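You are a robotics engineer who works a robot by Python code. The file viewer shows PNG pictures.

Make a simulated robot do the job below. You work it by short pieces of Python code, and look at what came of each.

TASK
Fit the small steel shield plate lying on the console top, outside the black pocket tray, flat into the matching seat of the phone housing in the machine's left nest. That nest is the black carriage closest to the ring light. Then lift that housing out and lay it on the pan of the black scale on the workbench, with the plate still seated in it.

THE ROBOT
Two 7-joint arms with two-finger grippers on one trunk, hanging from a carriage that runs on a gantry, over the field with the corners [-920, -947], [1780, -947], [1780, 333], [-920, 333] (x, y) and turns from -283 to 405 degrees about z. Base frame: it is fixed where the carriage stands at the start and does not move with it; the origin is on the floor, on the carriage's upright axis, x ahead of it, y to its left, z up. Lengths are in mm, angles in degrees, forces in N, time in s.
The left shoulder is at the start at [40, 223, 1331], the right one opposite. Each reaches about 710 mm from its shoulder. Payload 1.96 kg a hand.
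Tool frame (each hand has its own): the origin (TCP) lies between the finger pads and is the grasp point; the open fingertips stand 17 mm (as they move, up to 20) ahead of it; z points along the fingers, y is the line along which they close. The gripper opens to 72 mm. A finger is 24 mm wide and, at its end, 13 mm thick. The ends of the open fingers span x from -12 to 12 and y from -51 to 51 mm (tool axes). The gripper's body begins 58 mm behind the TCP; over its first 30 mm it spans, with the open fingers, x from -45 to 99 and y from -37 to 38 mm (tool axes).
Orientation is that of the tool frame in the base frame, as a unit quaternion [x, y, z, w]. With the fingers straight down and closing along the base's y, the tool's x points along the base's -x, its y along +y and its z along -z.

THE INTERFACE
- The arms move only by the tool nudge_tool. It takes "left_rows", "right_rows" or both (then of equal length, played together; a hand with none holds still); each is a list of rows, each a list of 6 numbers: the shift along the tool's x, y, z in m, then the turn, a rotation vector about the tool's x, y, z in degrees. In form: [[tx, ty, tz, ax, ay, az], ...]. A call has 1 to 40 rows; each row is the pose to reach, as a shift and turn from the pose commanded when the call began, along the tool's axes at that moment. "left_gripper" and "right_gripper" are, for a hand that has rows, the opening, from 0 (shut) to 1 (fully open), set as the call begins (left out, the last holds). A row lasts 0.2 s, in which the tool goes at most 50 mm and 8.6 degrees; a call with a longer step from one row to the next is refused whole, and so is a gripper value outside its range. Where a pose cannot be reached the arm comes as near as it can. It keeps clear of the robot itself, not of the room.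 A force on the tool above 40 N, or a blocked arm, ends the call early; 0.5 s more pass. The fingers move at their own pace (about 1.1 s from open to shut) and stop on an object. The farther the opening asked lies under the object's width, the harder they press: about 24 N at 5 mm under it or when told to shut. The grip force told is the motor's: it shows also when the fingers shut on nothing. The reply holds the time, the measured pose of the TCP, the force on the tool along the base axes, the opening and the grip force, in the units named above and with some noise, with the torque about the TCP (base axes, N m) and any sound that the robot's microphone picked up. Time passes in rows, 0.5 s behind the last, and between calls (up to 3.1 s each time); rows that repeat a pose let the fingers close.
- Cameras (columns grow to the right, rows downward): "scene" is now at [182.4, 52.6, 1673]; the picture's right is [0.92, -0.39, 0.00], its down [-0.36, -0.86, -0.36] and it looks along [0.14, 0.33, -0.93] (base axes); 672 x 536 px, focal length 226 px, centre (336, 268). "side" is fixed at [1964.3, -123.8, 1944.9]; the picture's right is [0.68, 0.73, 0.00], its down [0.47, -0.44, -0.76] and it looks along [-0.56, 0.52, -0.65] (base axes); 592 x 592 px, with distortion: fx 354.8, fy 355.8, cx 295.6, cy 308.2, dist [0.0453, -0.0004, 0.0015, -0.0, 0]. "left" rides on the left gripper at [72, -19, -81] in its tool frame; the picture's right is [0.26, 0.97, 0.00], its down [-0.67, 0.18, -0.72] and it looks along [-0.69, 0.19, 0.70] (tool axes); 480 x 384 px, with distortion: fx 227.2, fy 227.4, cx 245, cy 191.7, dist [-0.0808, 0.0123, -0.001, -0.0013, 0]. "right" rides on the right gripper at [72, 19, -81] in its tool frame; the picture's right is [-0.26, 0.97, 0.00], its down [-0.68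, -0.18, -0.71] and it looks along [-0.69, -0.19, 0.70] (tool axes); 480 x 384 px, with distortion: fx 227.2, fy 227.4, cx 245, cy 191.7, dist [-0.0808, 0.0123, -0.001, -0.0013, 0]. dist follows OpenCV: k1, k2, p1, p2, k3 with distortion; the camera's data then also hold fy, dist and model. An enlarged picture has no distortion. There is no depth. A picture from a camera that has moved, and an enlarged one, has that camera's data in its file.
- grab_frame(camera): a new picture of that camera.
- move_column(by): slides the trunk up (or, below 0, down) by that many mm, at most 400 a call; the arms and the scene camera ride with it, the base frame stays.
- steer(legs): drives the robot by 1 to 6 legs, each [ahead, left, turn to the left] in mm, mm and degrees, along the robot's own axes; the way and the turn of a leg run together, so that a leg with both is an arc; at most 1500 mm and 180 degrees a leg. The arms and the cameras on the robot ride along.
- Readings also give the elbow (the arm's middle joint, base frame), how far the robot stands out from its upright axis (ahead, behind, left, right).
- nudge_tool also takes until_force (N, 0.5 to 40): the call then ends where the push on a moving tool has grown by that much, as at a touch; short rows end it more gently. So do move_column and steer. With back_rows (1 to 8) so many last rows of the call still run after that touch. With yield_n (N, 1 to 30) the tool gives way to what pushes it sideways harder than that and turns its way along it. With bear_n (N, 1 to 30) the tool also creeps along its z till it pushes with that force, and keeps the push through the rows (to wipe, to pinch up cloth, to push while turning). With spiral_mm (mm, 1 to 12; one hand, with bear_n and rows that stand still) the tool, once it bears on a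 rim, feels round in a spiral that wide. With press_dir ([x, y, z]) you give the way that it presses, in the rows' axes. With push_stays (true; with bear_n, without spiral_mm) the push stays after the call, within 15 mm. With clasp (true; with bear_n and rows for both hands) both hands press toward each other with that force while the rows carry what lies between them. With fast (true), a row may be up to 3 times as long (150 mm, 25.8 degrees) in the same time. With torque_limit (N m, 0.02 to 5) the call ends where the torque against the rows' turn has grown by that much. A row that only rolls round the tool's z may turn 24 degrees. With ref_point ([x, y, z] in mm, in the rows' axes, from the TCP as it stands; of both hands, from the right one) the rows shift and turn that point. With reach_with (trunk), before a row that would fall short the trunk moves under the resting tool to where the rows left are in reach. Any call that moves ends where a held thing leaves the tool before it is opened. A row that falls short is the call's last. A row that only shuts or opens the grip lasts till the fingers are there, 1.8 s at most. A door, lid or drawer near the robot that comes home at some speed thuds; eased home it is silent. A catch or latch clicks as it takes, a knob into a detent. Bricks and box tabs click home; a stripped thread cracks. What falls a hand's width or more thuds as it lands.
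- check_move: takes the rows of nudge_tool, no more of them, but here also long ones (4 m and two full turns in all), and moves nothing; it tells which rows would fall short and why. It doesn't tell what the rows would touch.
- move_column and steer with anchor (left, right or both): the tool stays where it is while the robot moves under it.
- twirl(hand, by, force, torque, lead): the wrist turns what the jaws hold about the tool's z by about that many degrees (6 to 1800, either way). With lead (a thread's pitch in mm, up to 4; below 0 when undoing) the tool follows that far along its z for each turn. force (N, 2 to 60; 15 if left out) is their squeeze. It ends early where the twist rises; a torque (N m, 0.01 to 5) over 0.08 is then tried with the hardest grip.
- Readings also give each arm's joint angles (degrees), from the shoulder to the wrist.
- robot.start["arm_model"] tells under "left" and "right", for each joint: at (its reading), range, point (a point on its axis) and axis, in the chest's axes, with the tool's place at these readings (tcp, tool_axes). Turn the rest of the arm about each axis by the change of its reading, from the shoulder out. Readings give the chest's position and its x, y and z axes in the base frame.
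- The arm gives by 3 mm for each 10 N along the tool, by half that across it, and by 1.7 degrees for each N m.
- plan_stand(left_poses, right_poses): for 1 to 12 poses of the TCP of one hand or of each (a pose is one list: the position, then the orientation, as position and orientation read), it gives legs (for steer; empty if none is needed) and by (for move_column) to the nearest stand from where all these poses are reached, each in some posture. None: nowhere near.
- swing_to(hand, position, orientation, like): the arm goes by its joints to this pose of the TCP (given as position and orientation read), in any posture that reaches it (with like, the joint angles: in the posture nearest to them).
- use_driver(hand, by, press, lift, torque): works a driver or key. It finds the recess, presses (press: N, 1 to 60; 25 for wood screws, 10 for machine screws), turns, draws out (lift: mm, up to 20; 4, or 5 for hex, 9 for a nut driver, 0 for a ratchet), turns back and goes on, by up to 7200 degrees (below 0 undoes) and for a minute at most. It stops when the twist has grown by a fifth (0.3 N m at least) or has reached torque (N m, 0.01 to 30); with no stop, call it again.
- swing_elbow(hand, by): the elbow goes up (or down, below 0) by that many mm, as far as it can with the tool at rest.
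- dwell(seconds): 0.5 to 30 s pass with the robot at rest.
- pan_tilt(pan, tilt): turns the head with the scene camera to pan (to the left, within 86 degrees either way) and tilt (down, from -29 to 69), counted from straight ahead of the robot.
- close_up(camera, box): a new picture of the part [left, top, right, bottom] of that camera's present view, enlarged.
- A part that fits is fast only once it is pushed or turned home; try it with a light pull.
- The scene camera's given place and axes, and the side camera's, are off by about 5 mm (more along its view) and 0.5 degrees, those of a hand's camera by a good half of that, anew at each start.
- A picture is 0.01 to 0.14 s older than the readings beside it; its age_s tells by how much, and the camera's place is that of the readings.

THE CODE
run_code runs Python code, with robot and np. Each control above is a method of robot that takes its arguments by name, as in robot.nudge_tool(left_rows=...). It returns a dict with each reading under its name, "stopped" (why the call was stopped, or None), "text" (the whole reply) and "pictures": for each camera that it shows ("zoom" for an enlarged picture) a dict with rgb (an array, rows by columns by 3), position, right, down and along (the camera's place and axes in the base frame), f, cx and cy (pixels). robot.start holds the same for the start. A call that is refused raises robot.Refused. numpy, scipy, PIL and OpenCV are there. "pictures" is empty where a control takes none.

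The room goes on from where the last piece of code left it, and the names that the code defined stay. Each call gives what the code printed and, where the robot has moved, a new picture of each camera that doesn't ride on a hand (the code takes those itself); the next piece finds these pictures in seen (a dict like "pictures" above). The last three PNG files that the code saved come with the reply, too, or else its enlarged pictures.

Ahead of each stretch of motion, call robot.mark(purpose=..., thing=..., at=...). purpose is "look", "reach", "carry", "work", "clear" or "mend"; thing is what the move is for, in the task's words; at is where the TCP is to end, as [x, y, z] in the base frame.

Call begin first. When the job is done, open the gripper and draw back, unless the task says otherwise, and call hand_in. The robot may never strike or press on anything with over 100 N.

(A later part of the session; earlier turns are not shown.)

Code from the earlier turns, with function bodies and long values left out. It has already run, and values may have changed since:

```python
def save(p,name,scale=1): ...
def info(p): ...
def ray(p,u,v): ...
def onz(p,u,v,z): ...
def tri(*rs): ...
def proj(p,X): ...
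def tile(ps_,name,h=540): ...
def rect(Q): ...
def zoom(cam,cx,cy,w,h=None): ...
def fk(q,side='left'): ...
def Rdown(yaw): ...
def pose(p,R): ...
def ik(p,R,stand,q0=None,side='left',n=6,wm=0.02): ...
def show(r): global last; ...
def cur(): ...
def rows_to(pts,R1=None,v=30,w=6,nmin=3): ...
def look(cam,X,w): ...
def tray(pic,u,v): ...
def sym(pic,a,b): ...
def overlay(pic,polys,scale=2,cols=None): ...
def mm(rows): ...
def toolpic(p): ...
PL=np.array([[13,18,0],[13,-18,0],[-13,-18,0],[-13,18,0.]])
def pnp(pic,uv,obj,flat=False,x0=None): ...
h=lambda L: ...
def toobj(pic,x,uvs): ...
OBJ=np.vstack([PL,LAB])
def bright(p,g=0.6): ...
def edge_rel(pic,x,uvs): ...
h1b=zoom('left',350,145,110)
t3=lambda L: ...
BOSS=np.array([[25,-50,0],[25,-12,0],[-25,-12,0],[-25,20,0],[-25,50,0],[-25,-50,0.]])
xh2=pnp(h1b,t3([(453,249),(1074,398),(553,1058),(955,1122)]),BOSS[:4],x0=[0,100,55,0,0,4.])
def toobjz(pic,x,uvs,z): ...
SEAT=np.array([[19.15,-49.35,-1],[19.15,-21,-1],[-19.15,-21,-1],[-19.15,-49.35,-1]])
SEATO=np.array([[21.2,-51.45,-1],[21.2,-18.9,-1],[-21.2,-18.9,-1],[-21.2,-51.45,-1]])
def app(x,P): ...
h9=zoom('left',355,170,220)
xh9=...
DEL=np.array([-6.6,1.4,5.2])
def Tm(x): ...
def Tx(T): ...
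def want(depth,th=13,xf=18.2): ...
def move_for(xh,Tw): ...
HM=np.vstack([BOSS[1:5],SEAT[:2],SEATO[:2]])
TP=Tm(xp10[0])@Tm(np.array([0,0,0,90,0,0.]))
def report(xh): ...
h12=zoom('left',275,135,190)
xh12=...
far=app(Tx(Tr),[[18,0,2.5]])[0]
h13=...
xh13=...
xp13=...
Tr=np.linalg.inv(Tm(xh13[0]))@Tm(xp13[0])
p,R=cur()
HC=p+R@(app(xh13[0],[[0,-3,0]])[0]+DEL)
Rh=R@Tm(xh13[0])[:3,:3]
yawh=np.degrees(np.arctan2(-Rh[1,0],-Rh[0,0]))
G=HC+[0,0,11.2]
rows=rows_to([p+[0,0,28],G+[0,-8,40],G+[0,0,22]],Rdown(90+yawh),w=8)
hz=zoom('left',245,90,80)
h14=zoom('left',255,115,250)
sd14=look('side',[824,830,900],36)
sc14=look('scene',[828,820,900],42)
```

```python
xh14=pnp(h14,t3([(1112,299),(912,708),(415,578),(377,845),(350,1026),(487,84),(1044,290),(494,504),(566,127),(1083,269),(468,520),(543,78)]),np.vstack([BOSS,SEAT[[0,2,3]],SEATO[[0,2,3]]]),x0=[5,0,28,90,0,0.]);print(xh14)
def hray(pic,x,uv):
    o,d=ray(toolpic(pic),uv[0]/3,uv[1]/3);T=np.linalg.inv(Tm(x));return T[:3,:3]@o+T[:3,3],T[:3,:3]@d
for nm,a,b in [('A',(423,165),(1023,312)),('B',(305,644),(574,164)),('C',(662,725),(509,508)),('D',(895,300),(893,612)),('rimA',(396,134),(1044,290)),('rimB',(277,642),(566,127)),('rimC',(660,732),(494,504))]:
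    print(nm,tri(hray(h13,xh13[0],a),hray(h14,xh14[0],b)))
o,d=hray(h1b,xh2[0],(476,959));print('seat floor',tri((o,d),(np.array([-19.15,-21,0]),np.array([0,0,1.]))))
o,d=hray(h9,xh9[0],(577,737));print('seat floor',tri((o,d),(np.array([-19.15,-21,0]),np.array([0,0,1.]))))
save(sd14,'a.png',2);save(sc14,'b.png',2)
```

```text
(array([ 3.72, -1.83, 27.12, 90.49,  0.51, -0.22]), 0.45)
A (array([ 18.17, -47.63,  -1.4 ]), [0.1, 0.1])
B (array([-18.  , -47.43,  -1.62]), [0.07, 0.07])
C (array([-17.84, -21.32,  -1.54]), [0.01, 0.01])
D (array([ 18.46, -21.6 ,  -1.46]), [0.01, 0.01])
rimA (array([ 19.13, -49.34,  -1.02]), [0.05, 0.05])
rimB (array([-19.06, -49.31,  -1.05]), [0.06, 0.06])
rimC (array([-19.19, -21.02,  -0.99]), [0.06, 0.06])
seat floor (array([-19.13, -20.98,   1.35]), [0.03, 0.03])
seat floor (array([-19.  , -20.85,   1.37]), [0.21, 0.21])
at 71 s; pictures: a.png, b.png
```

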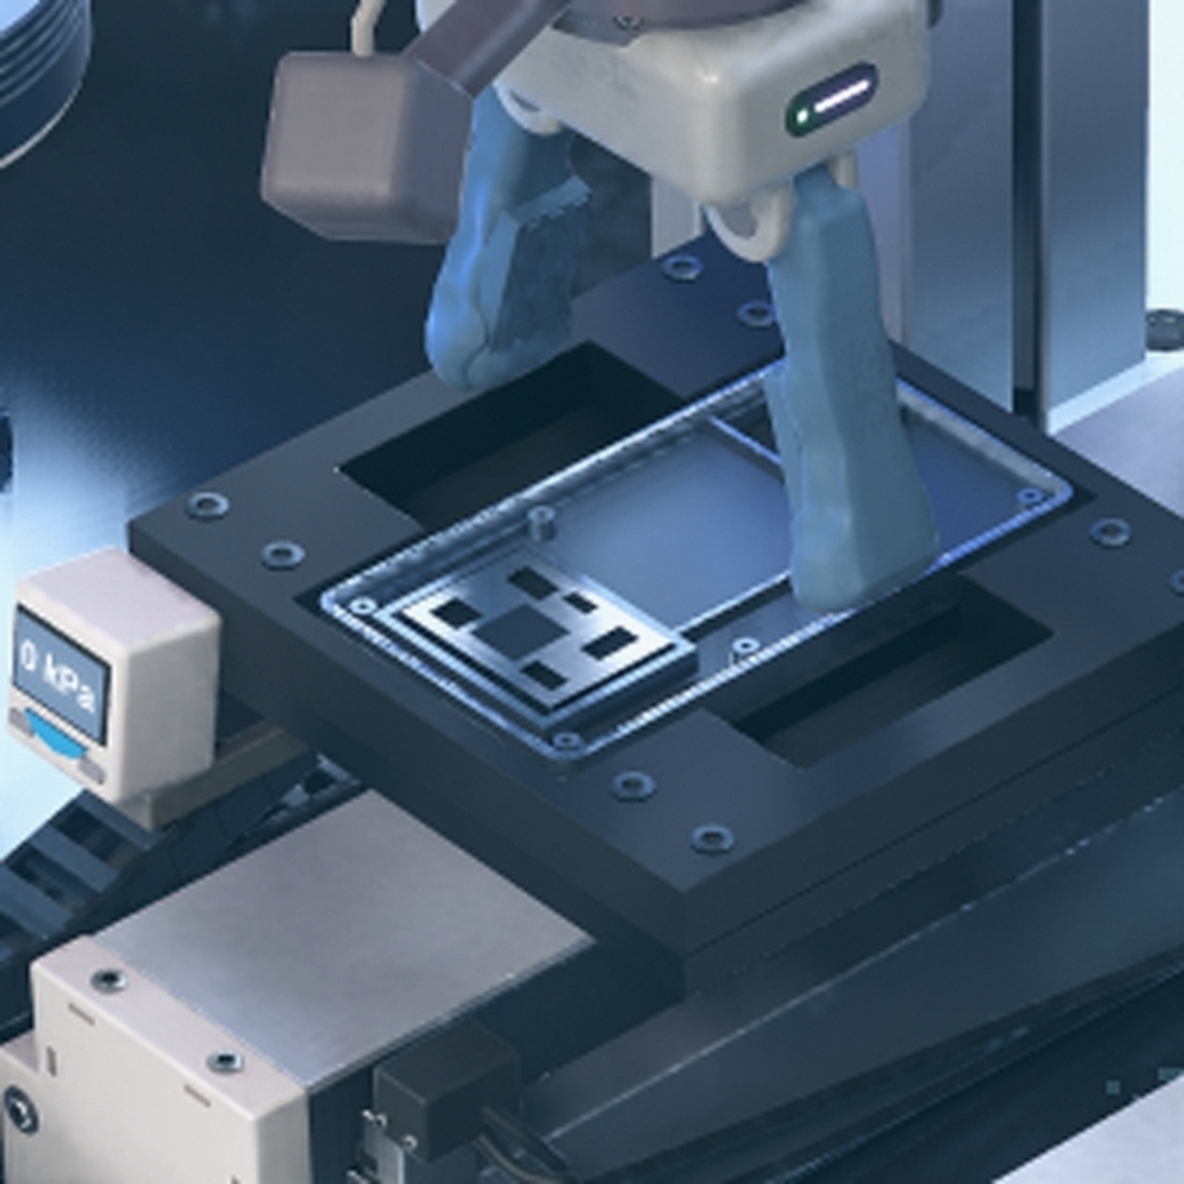

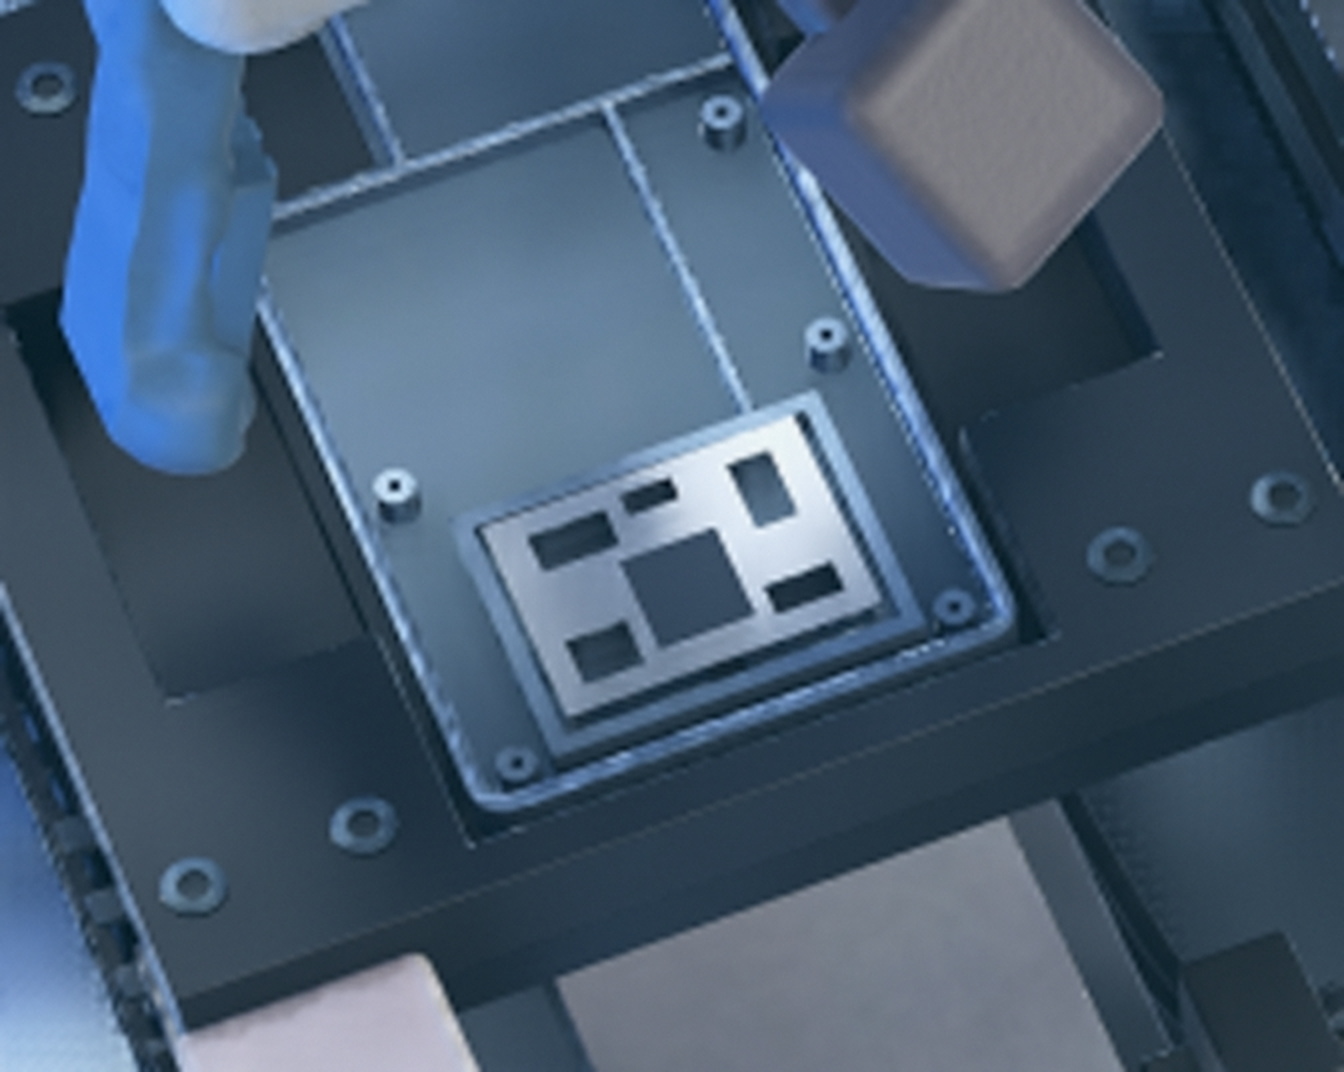

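```python
r=show(robot.nudge_tool(left_rows=mm([[0,-0.4*f,20.8*f,0,0,0.5*f] for f in (0.15,0.38,0.62,0.85,1)]),until_force=5))
h15=zoom('left',255,140,290);save(h15,'a.png',3)
save(look('side',[824,840,900],36),'b.png',1.5)
```

```text
t 72.3 stop None | p [828.6, 852.4, 910.9] ypr [90.16  0.24 -0.24] F [0.1, 0.6, -0.6] gap 71.8 gf 0.0 q [134.7, 44.6, -30.8, 92.5, 3.6, -27.7, 36.0] base [548.4, 320.4, 0.1] 1206.1 {}
at 72 s; pictures: scene, side, a.png, b.png
```

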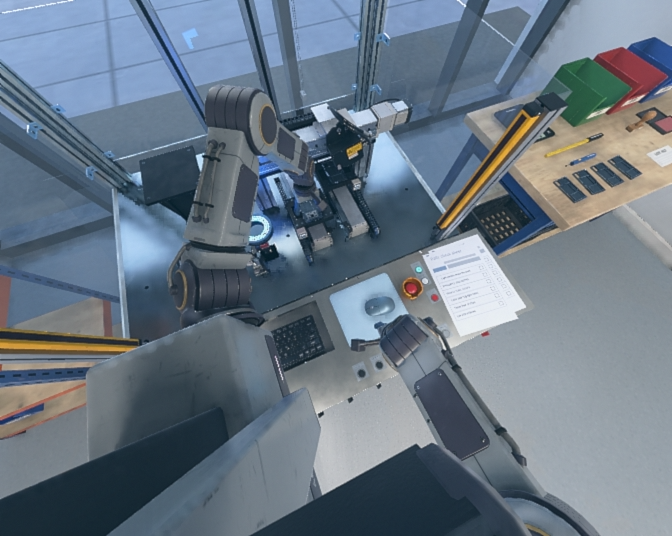

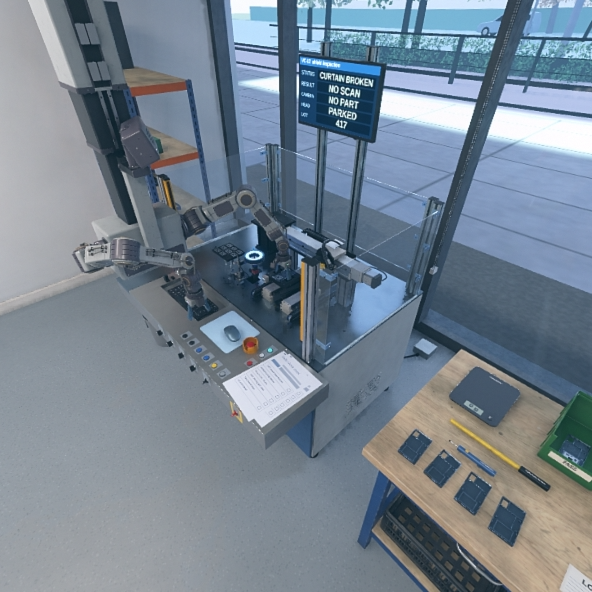

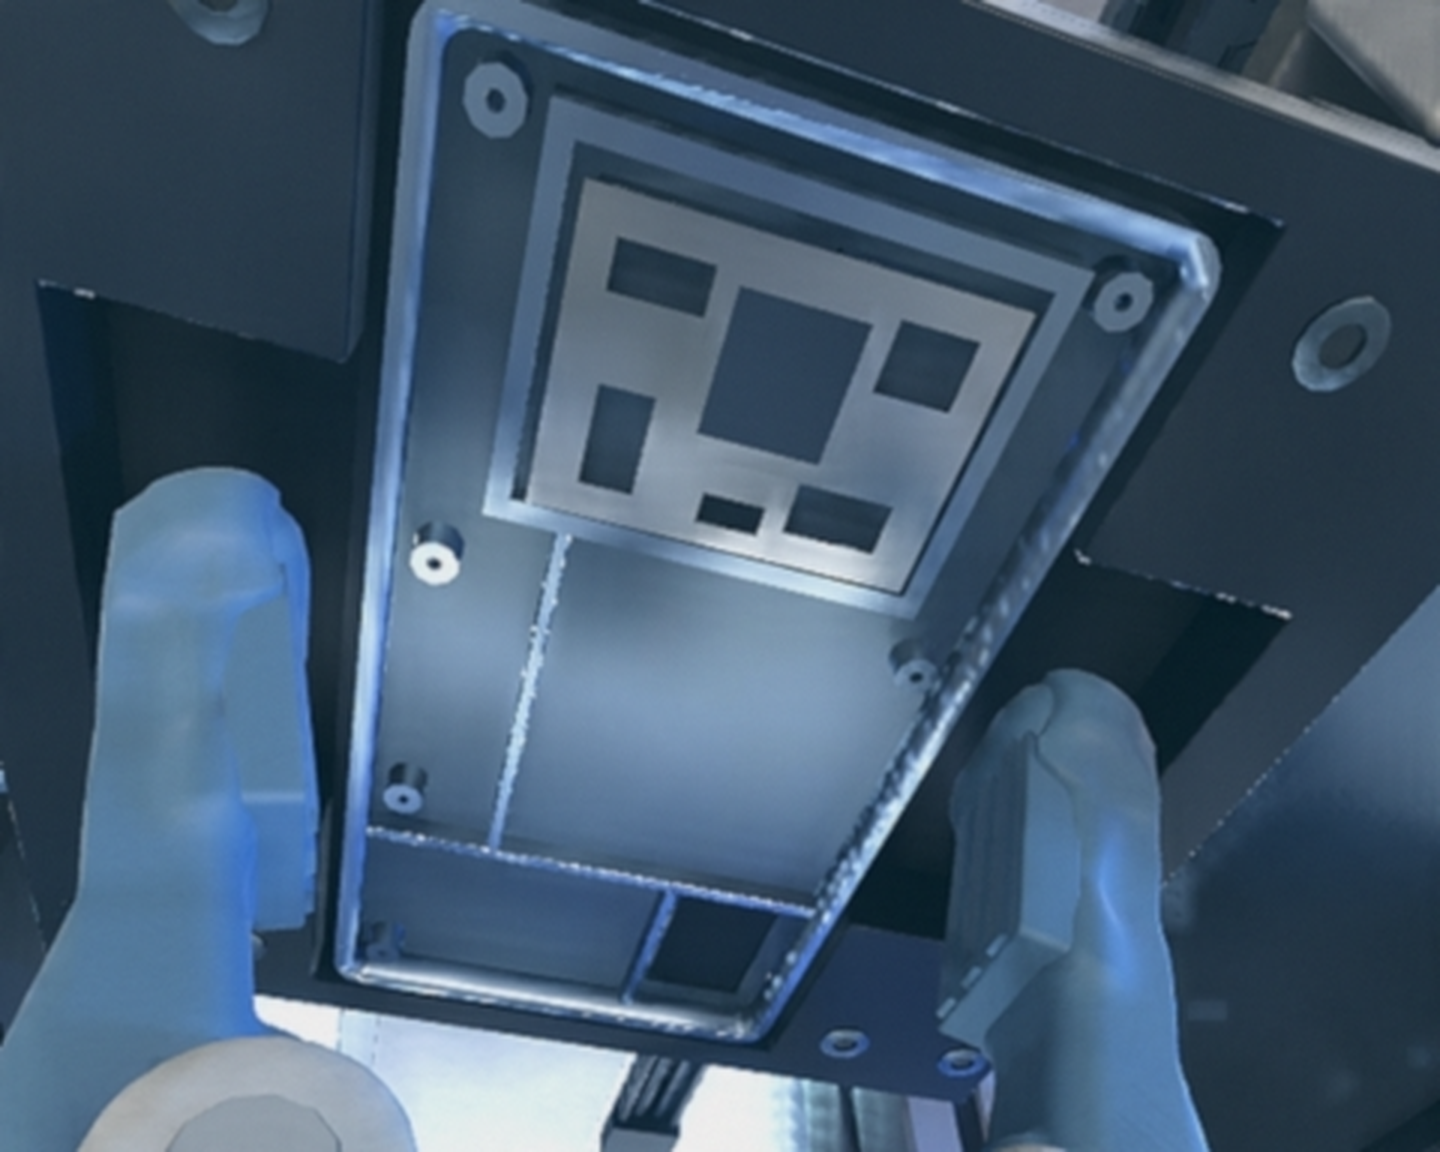

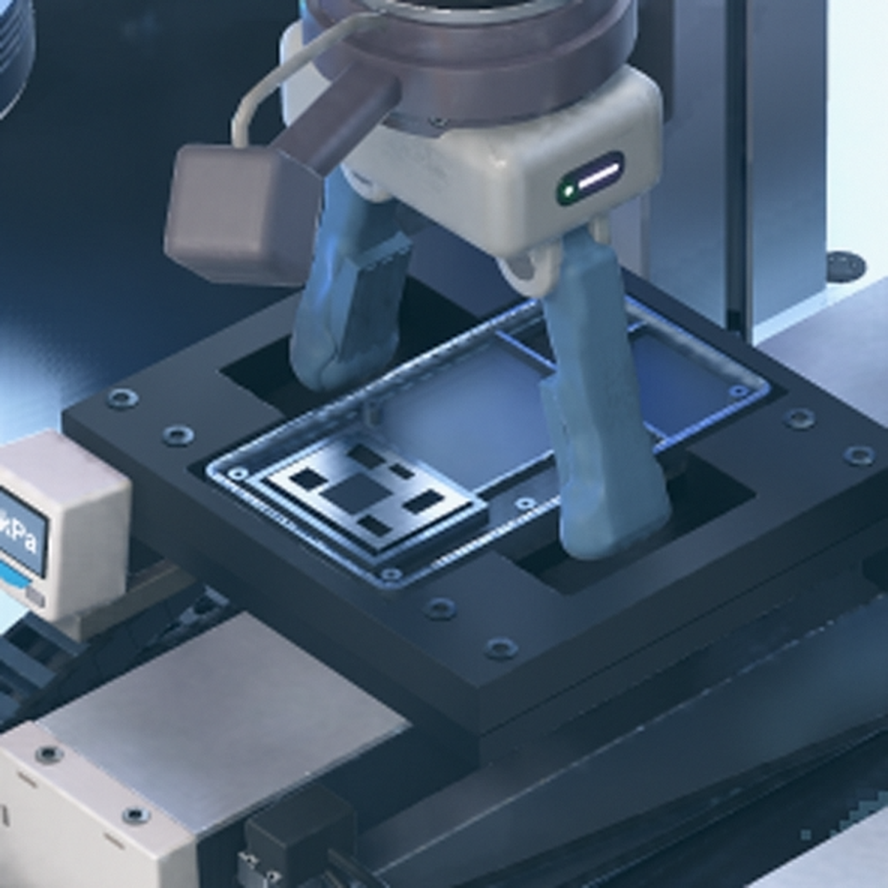

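```python
HP15=np.vstack([BOSS[[0,1,2,3,5]],SEAT[[0,2,3]],SEATO[[0,2,3]]])
xh15=pnp(h15,t3([(1123,301),(916,677),(434,564),(403,799),(495,100),(1056,294),(510,498),(575,142),(1095,274),(483,513),(551,95)]),HP15,x0=[5,0,8,90,0,0.]);print(xh15)
dz=float(np.clip(xh15[0][2]-6.0,-1,1.5));dy=float(np.clip(xh15[0][1]+1.3,-1.5,1.5));print(dy,dz)
r=show(robot.nudge_tool(left_rows=mm([[0,dy,dz]]*3),left_gripper=50/72))
h16=zoom('left',255,140,290);save(h16,'a.png',3)
save(look('side',[824,840,900],36),'b.png',1.5)
```

```text
(array([ 3.07, -1.07,  7.15, 90.09,  0.28, -0.14]), 0.34)
0.22999999999999998 1.1500000000000004
t 73.2 stop None | p [828.6, 852.7, 911.4] ypr [90.16  0.24 -0.24] F [-1.1, -0.7, 6.6] gap 62.1 gf 23.6 q [134.8, 44.5, -30.8, 92.5, 3.6, -27.7, 36.0] base [548.4, 320.4, 0.1] 1206.2 {'left_mean force': [-0.67, -0.53, 2.86], 'right_mean force': [-0.01, -0.14, 0.02]}
at 73 s; pictures: scene, side, a.png, b.png
```

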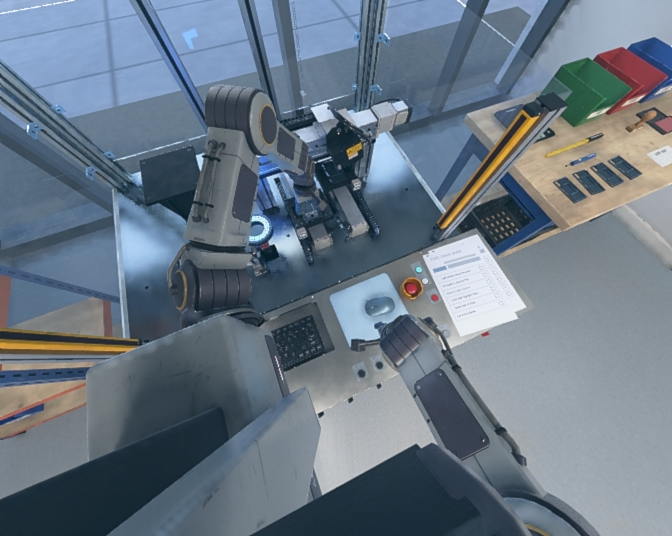

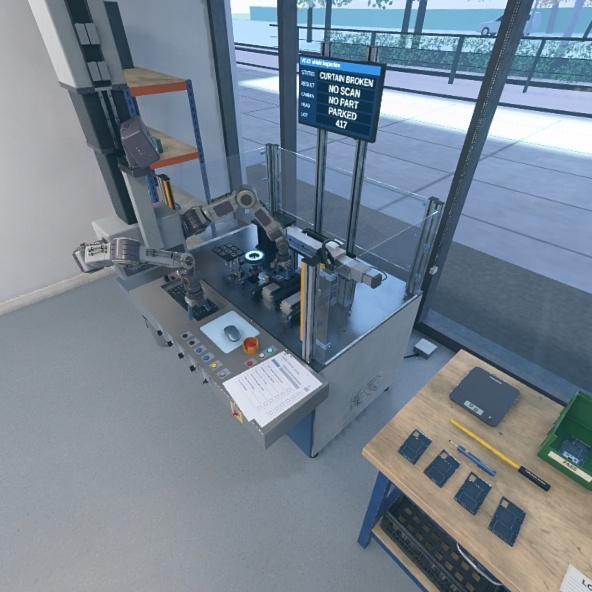

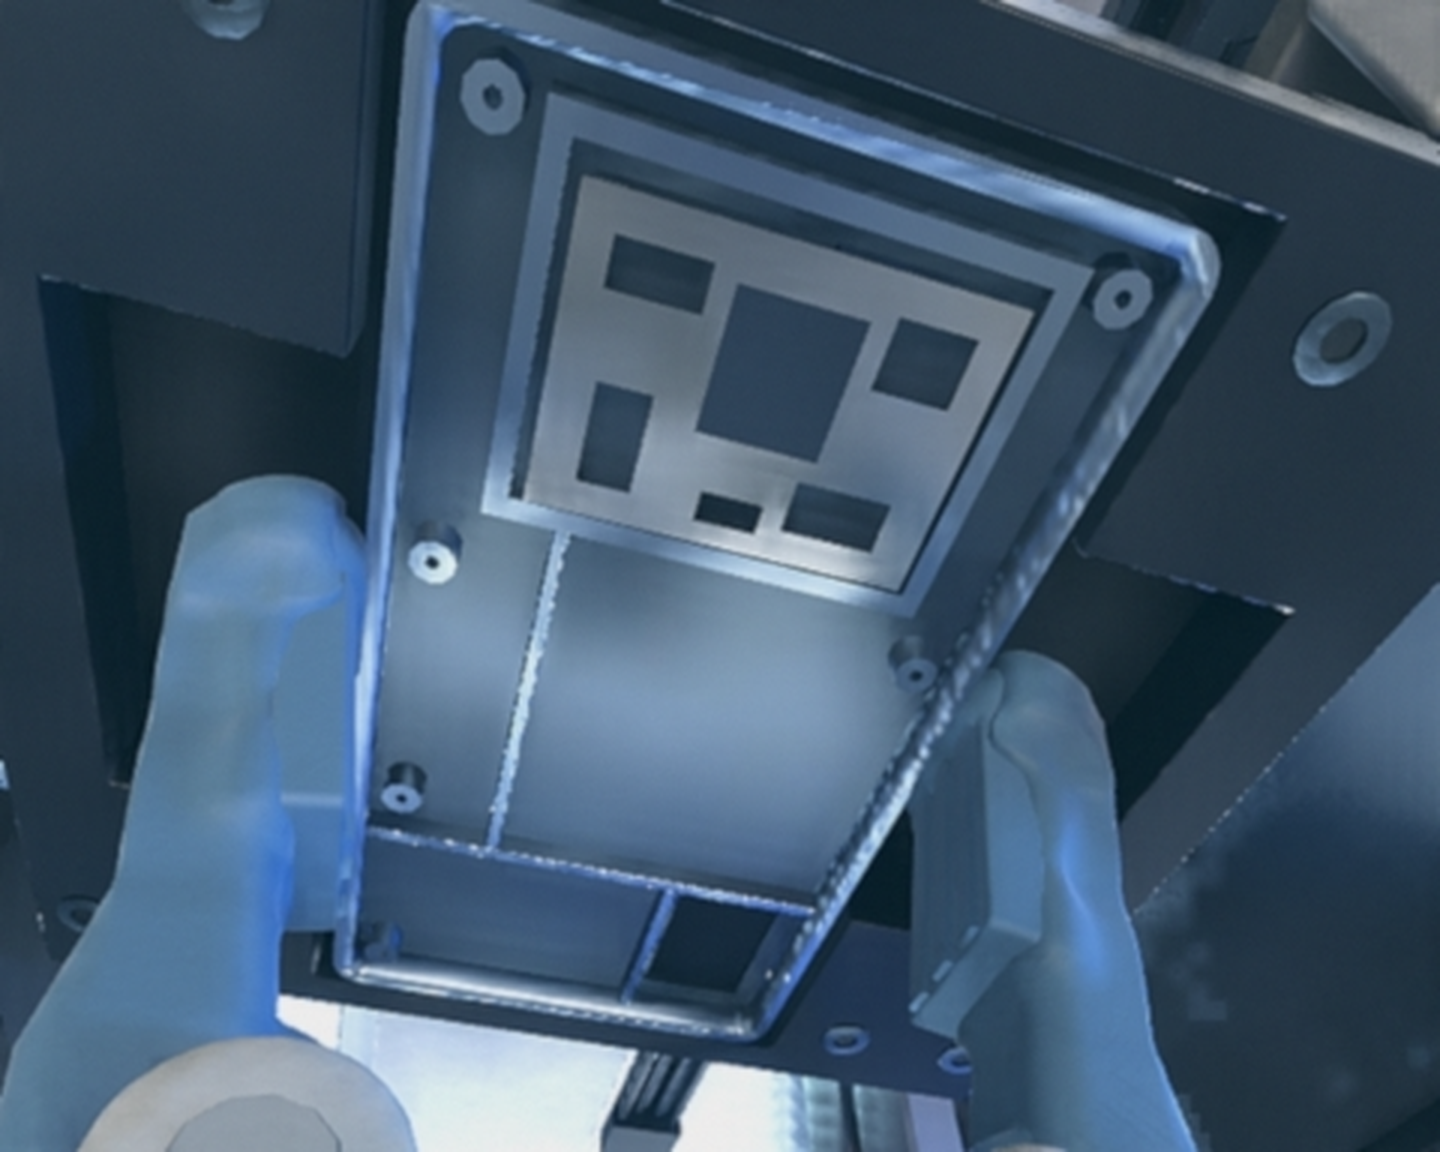

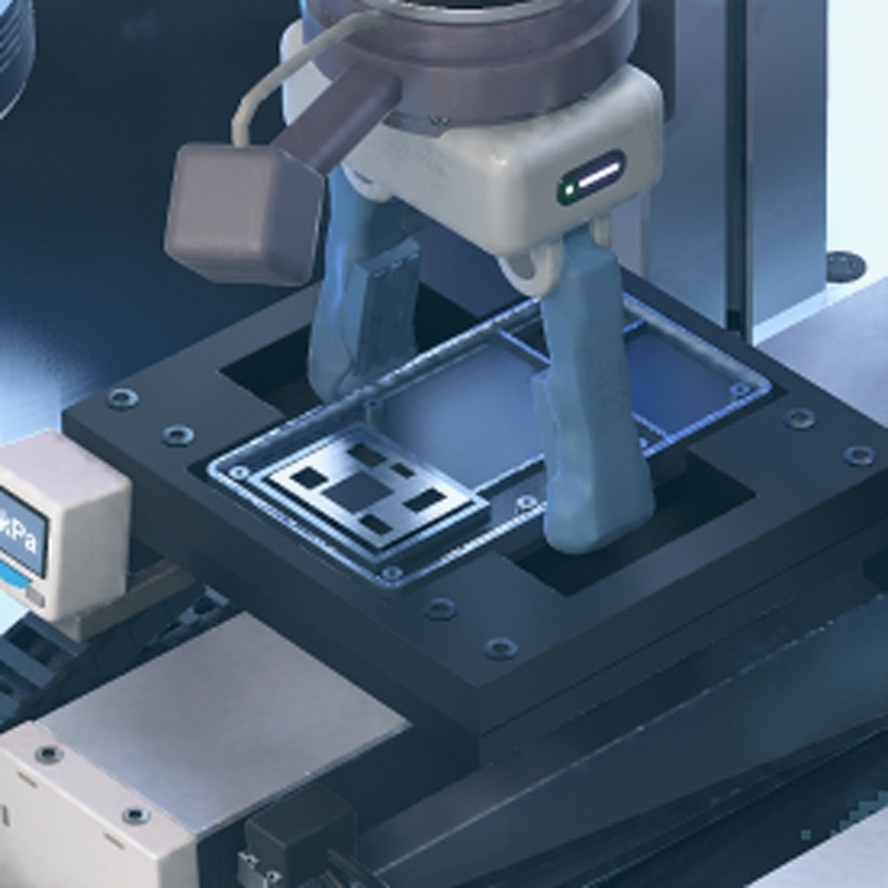

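```python
robot.mark(purpose='carry',thing='phone housing',at=[1850,940,882])
r=show(robot.nudge_tool(left_rows=mm([[0,0,-z] for z in (2,4.5,8,12,16,19)])))
h17=zoom('left',255,140,290);save(h17,'a.png',3)
save(look('side',[824,840,910],36),'b.png',1.5)
sc2=look('scene',[1850,900,860],70);save(sc2,'c.png',2)
print(r['stands out'],r['left_elbow'],r['right_position'],r['right_elbow'])
```

```text
t 74.9 stop None | p [826.6, 851.8, 927.6] ypr [90.16  0.24 -0.24] F [0.8, 0.1, -1.4] gap 62.1 gf 24.0 q [138.5, 43.0, -33.2, 94.2, 3.9, -29.2, 35.8] base [548.4, 320.4, 0.1] 1206.1 {}
[355.0, 94.0, 578.0, 282.0] [724.4, 734.7, 1325.4] [860.5, 353.8, 965.4] [820.7, 170.0, 1310.8]
at 75 s; pictures: scene, side, a.png, b.png, c.png
```

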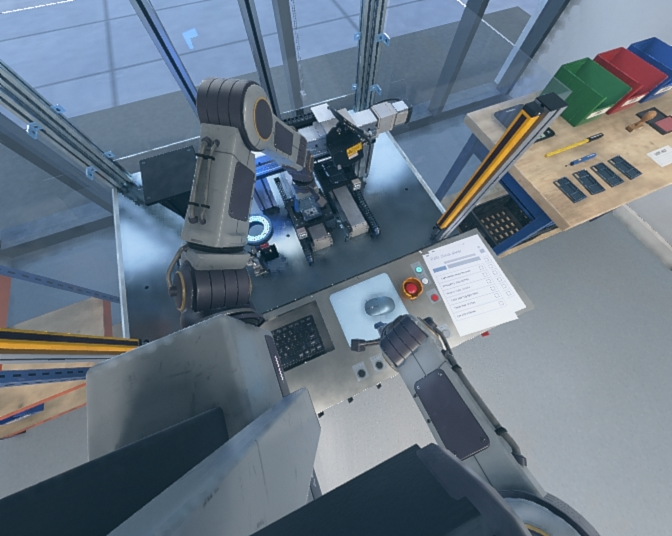

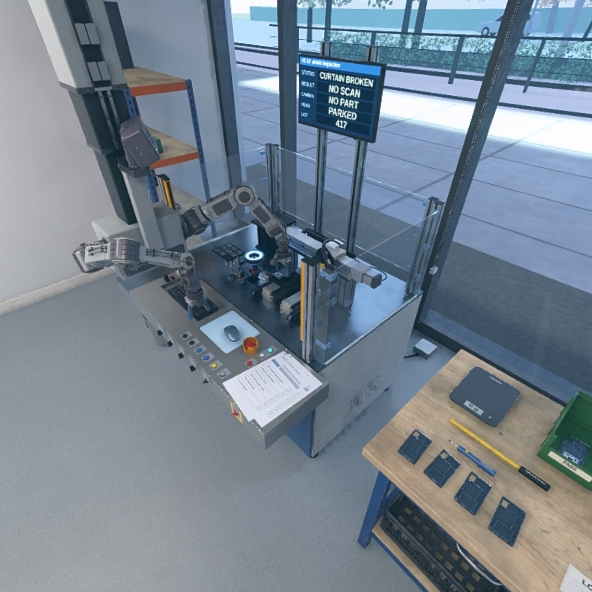

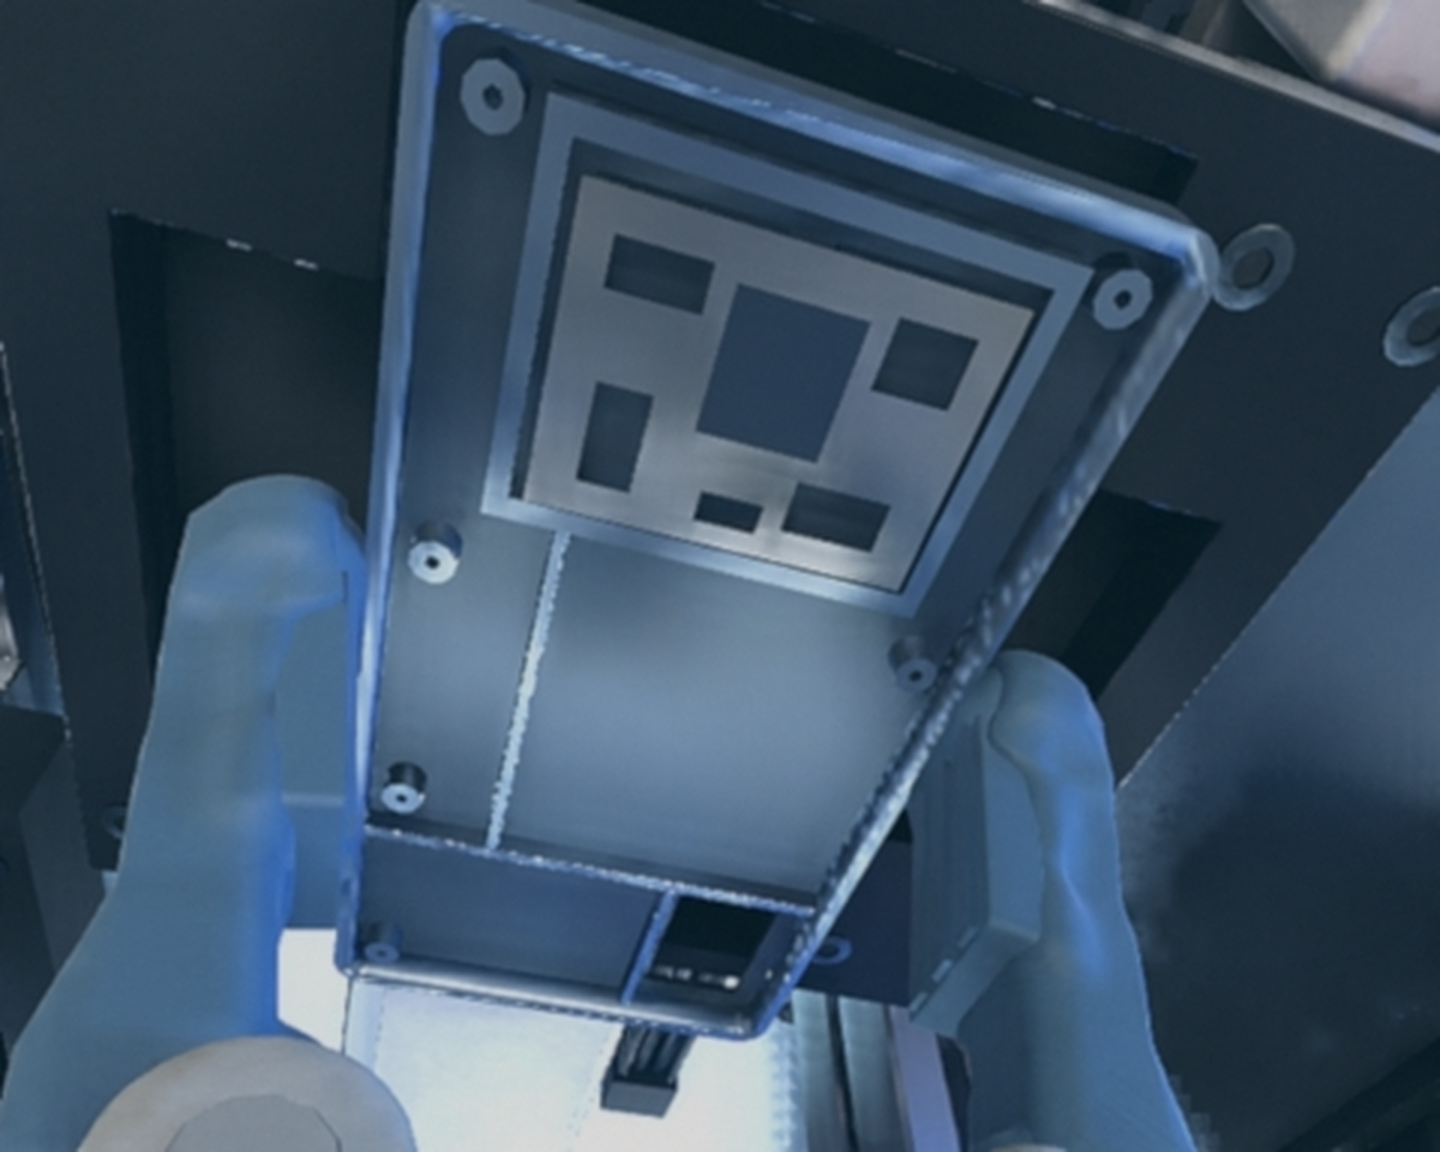

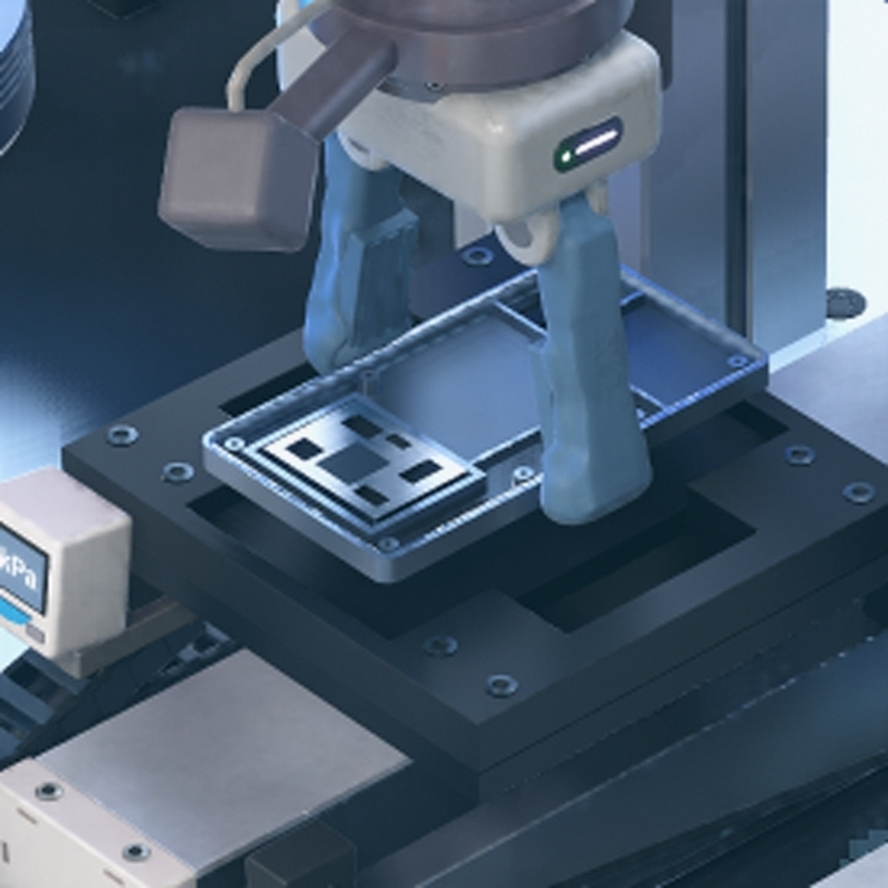

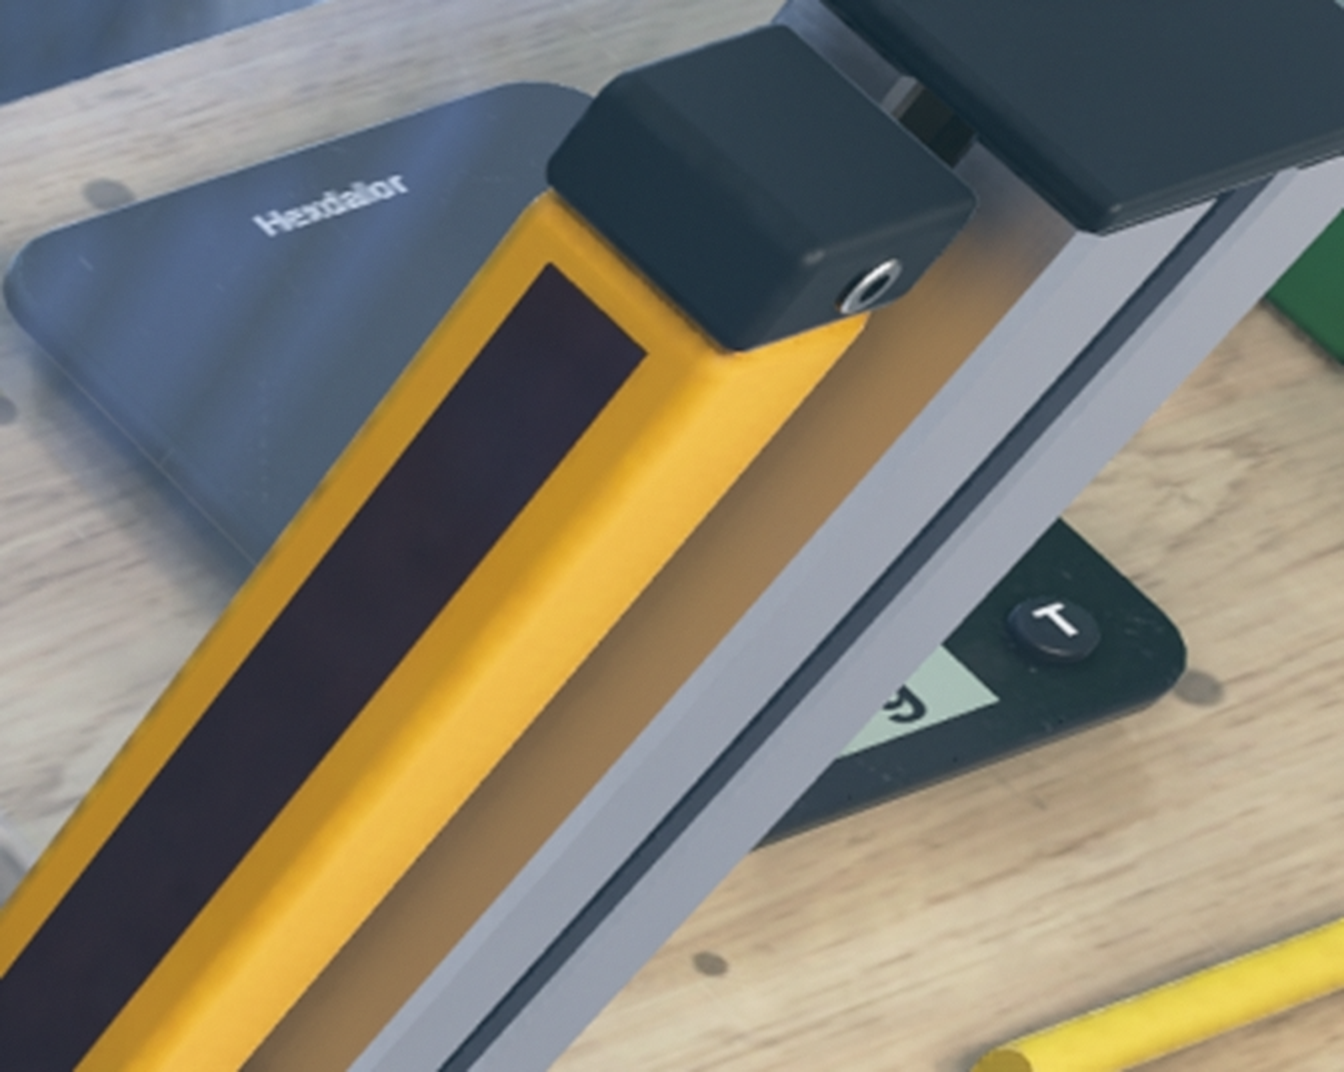

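```python
rows=rows_to([[827,835,965],[822,735,965]],Rdown(90),v=26)
print(robot.check_move(left_rows=rows)['text'])
r=show(robot.nudge_tool(left_rows=rows));print(r['stands out'],r['left_elbow'])
assert r['stopped'] is None and r['left_finger_gap']>61 and r['stands out'][2]<500
r=show(robot.steer(legs=[[250,-320,0],[400,0,0],[385,325,0]]));print(r['text'][:300]);print(r['stands out'],r['left_elbow'])
f=robot.grab_frame(camera='left')['pictures']['left'];save(f,'a.png',2)
sc3=look('scene',[1850,930,860],90);save(sc3,'b.png',2)
sd3=look('side',[1850,930,860],120);save(sd3,'c.png',2)
```

```text
every row is in reach
t 76.8 stop None | p [824.8, 735.8, 965.9] ypr [89.68 -0.08  0.24] F [0.1, 0.3, -0.1] gap 62.1 gf 23.8 q [150.2, 29.0, -27.5, 120.7, 8.9, -19.3, 48.1] base [548.4, 320.4, 0.1] 1206.1 {}
[355.0, 94.0, 461.0, 282.0] [718.7, 685.3, 1383.5]
t 84.2 stop None | p [1861.6, 744.8, 966.6] ypr [89.68 -0.08  0.24] F [-0.2, 0.6, 0.0] gap 62.1 gf 23.9 q [150.2, 29.0, -27.5, 120.8, 8.9, -19.3, 48.0] base [1584.7, 332.7, 0.3] 1205.2 {}
t: 84.2
left_position: [1861.6, 744.8, 966.6]
left_orientation: [-0.705, 0.709, 0.002, -0.001]
left_force: [-0.2, 0.6, 0.0]
left_torque: [0.03, -0.01, 0.01]
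left_finger_gap: 62.1
left_gripper_force: 23.9
left_joint angles: [150.2, 29.0, -27.5, 120.8, 8.9, -19.3, 48.0]
left_elbow: [1755.2, 694.1, 138
[355.0, 94.0, 461.0, 282.0] [1755.2, 694.1, 1381.2]
at 84 s; pictures: scene, side, a.png, b.png, c.png
```

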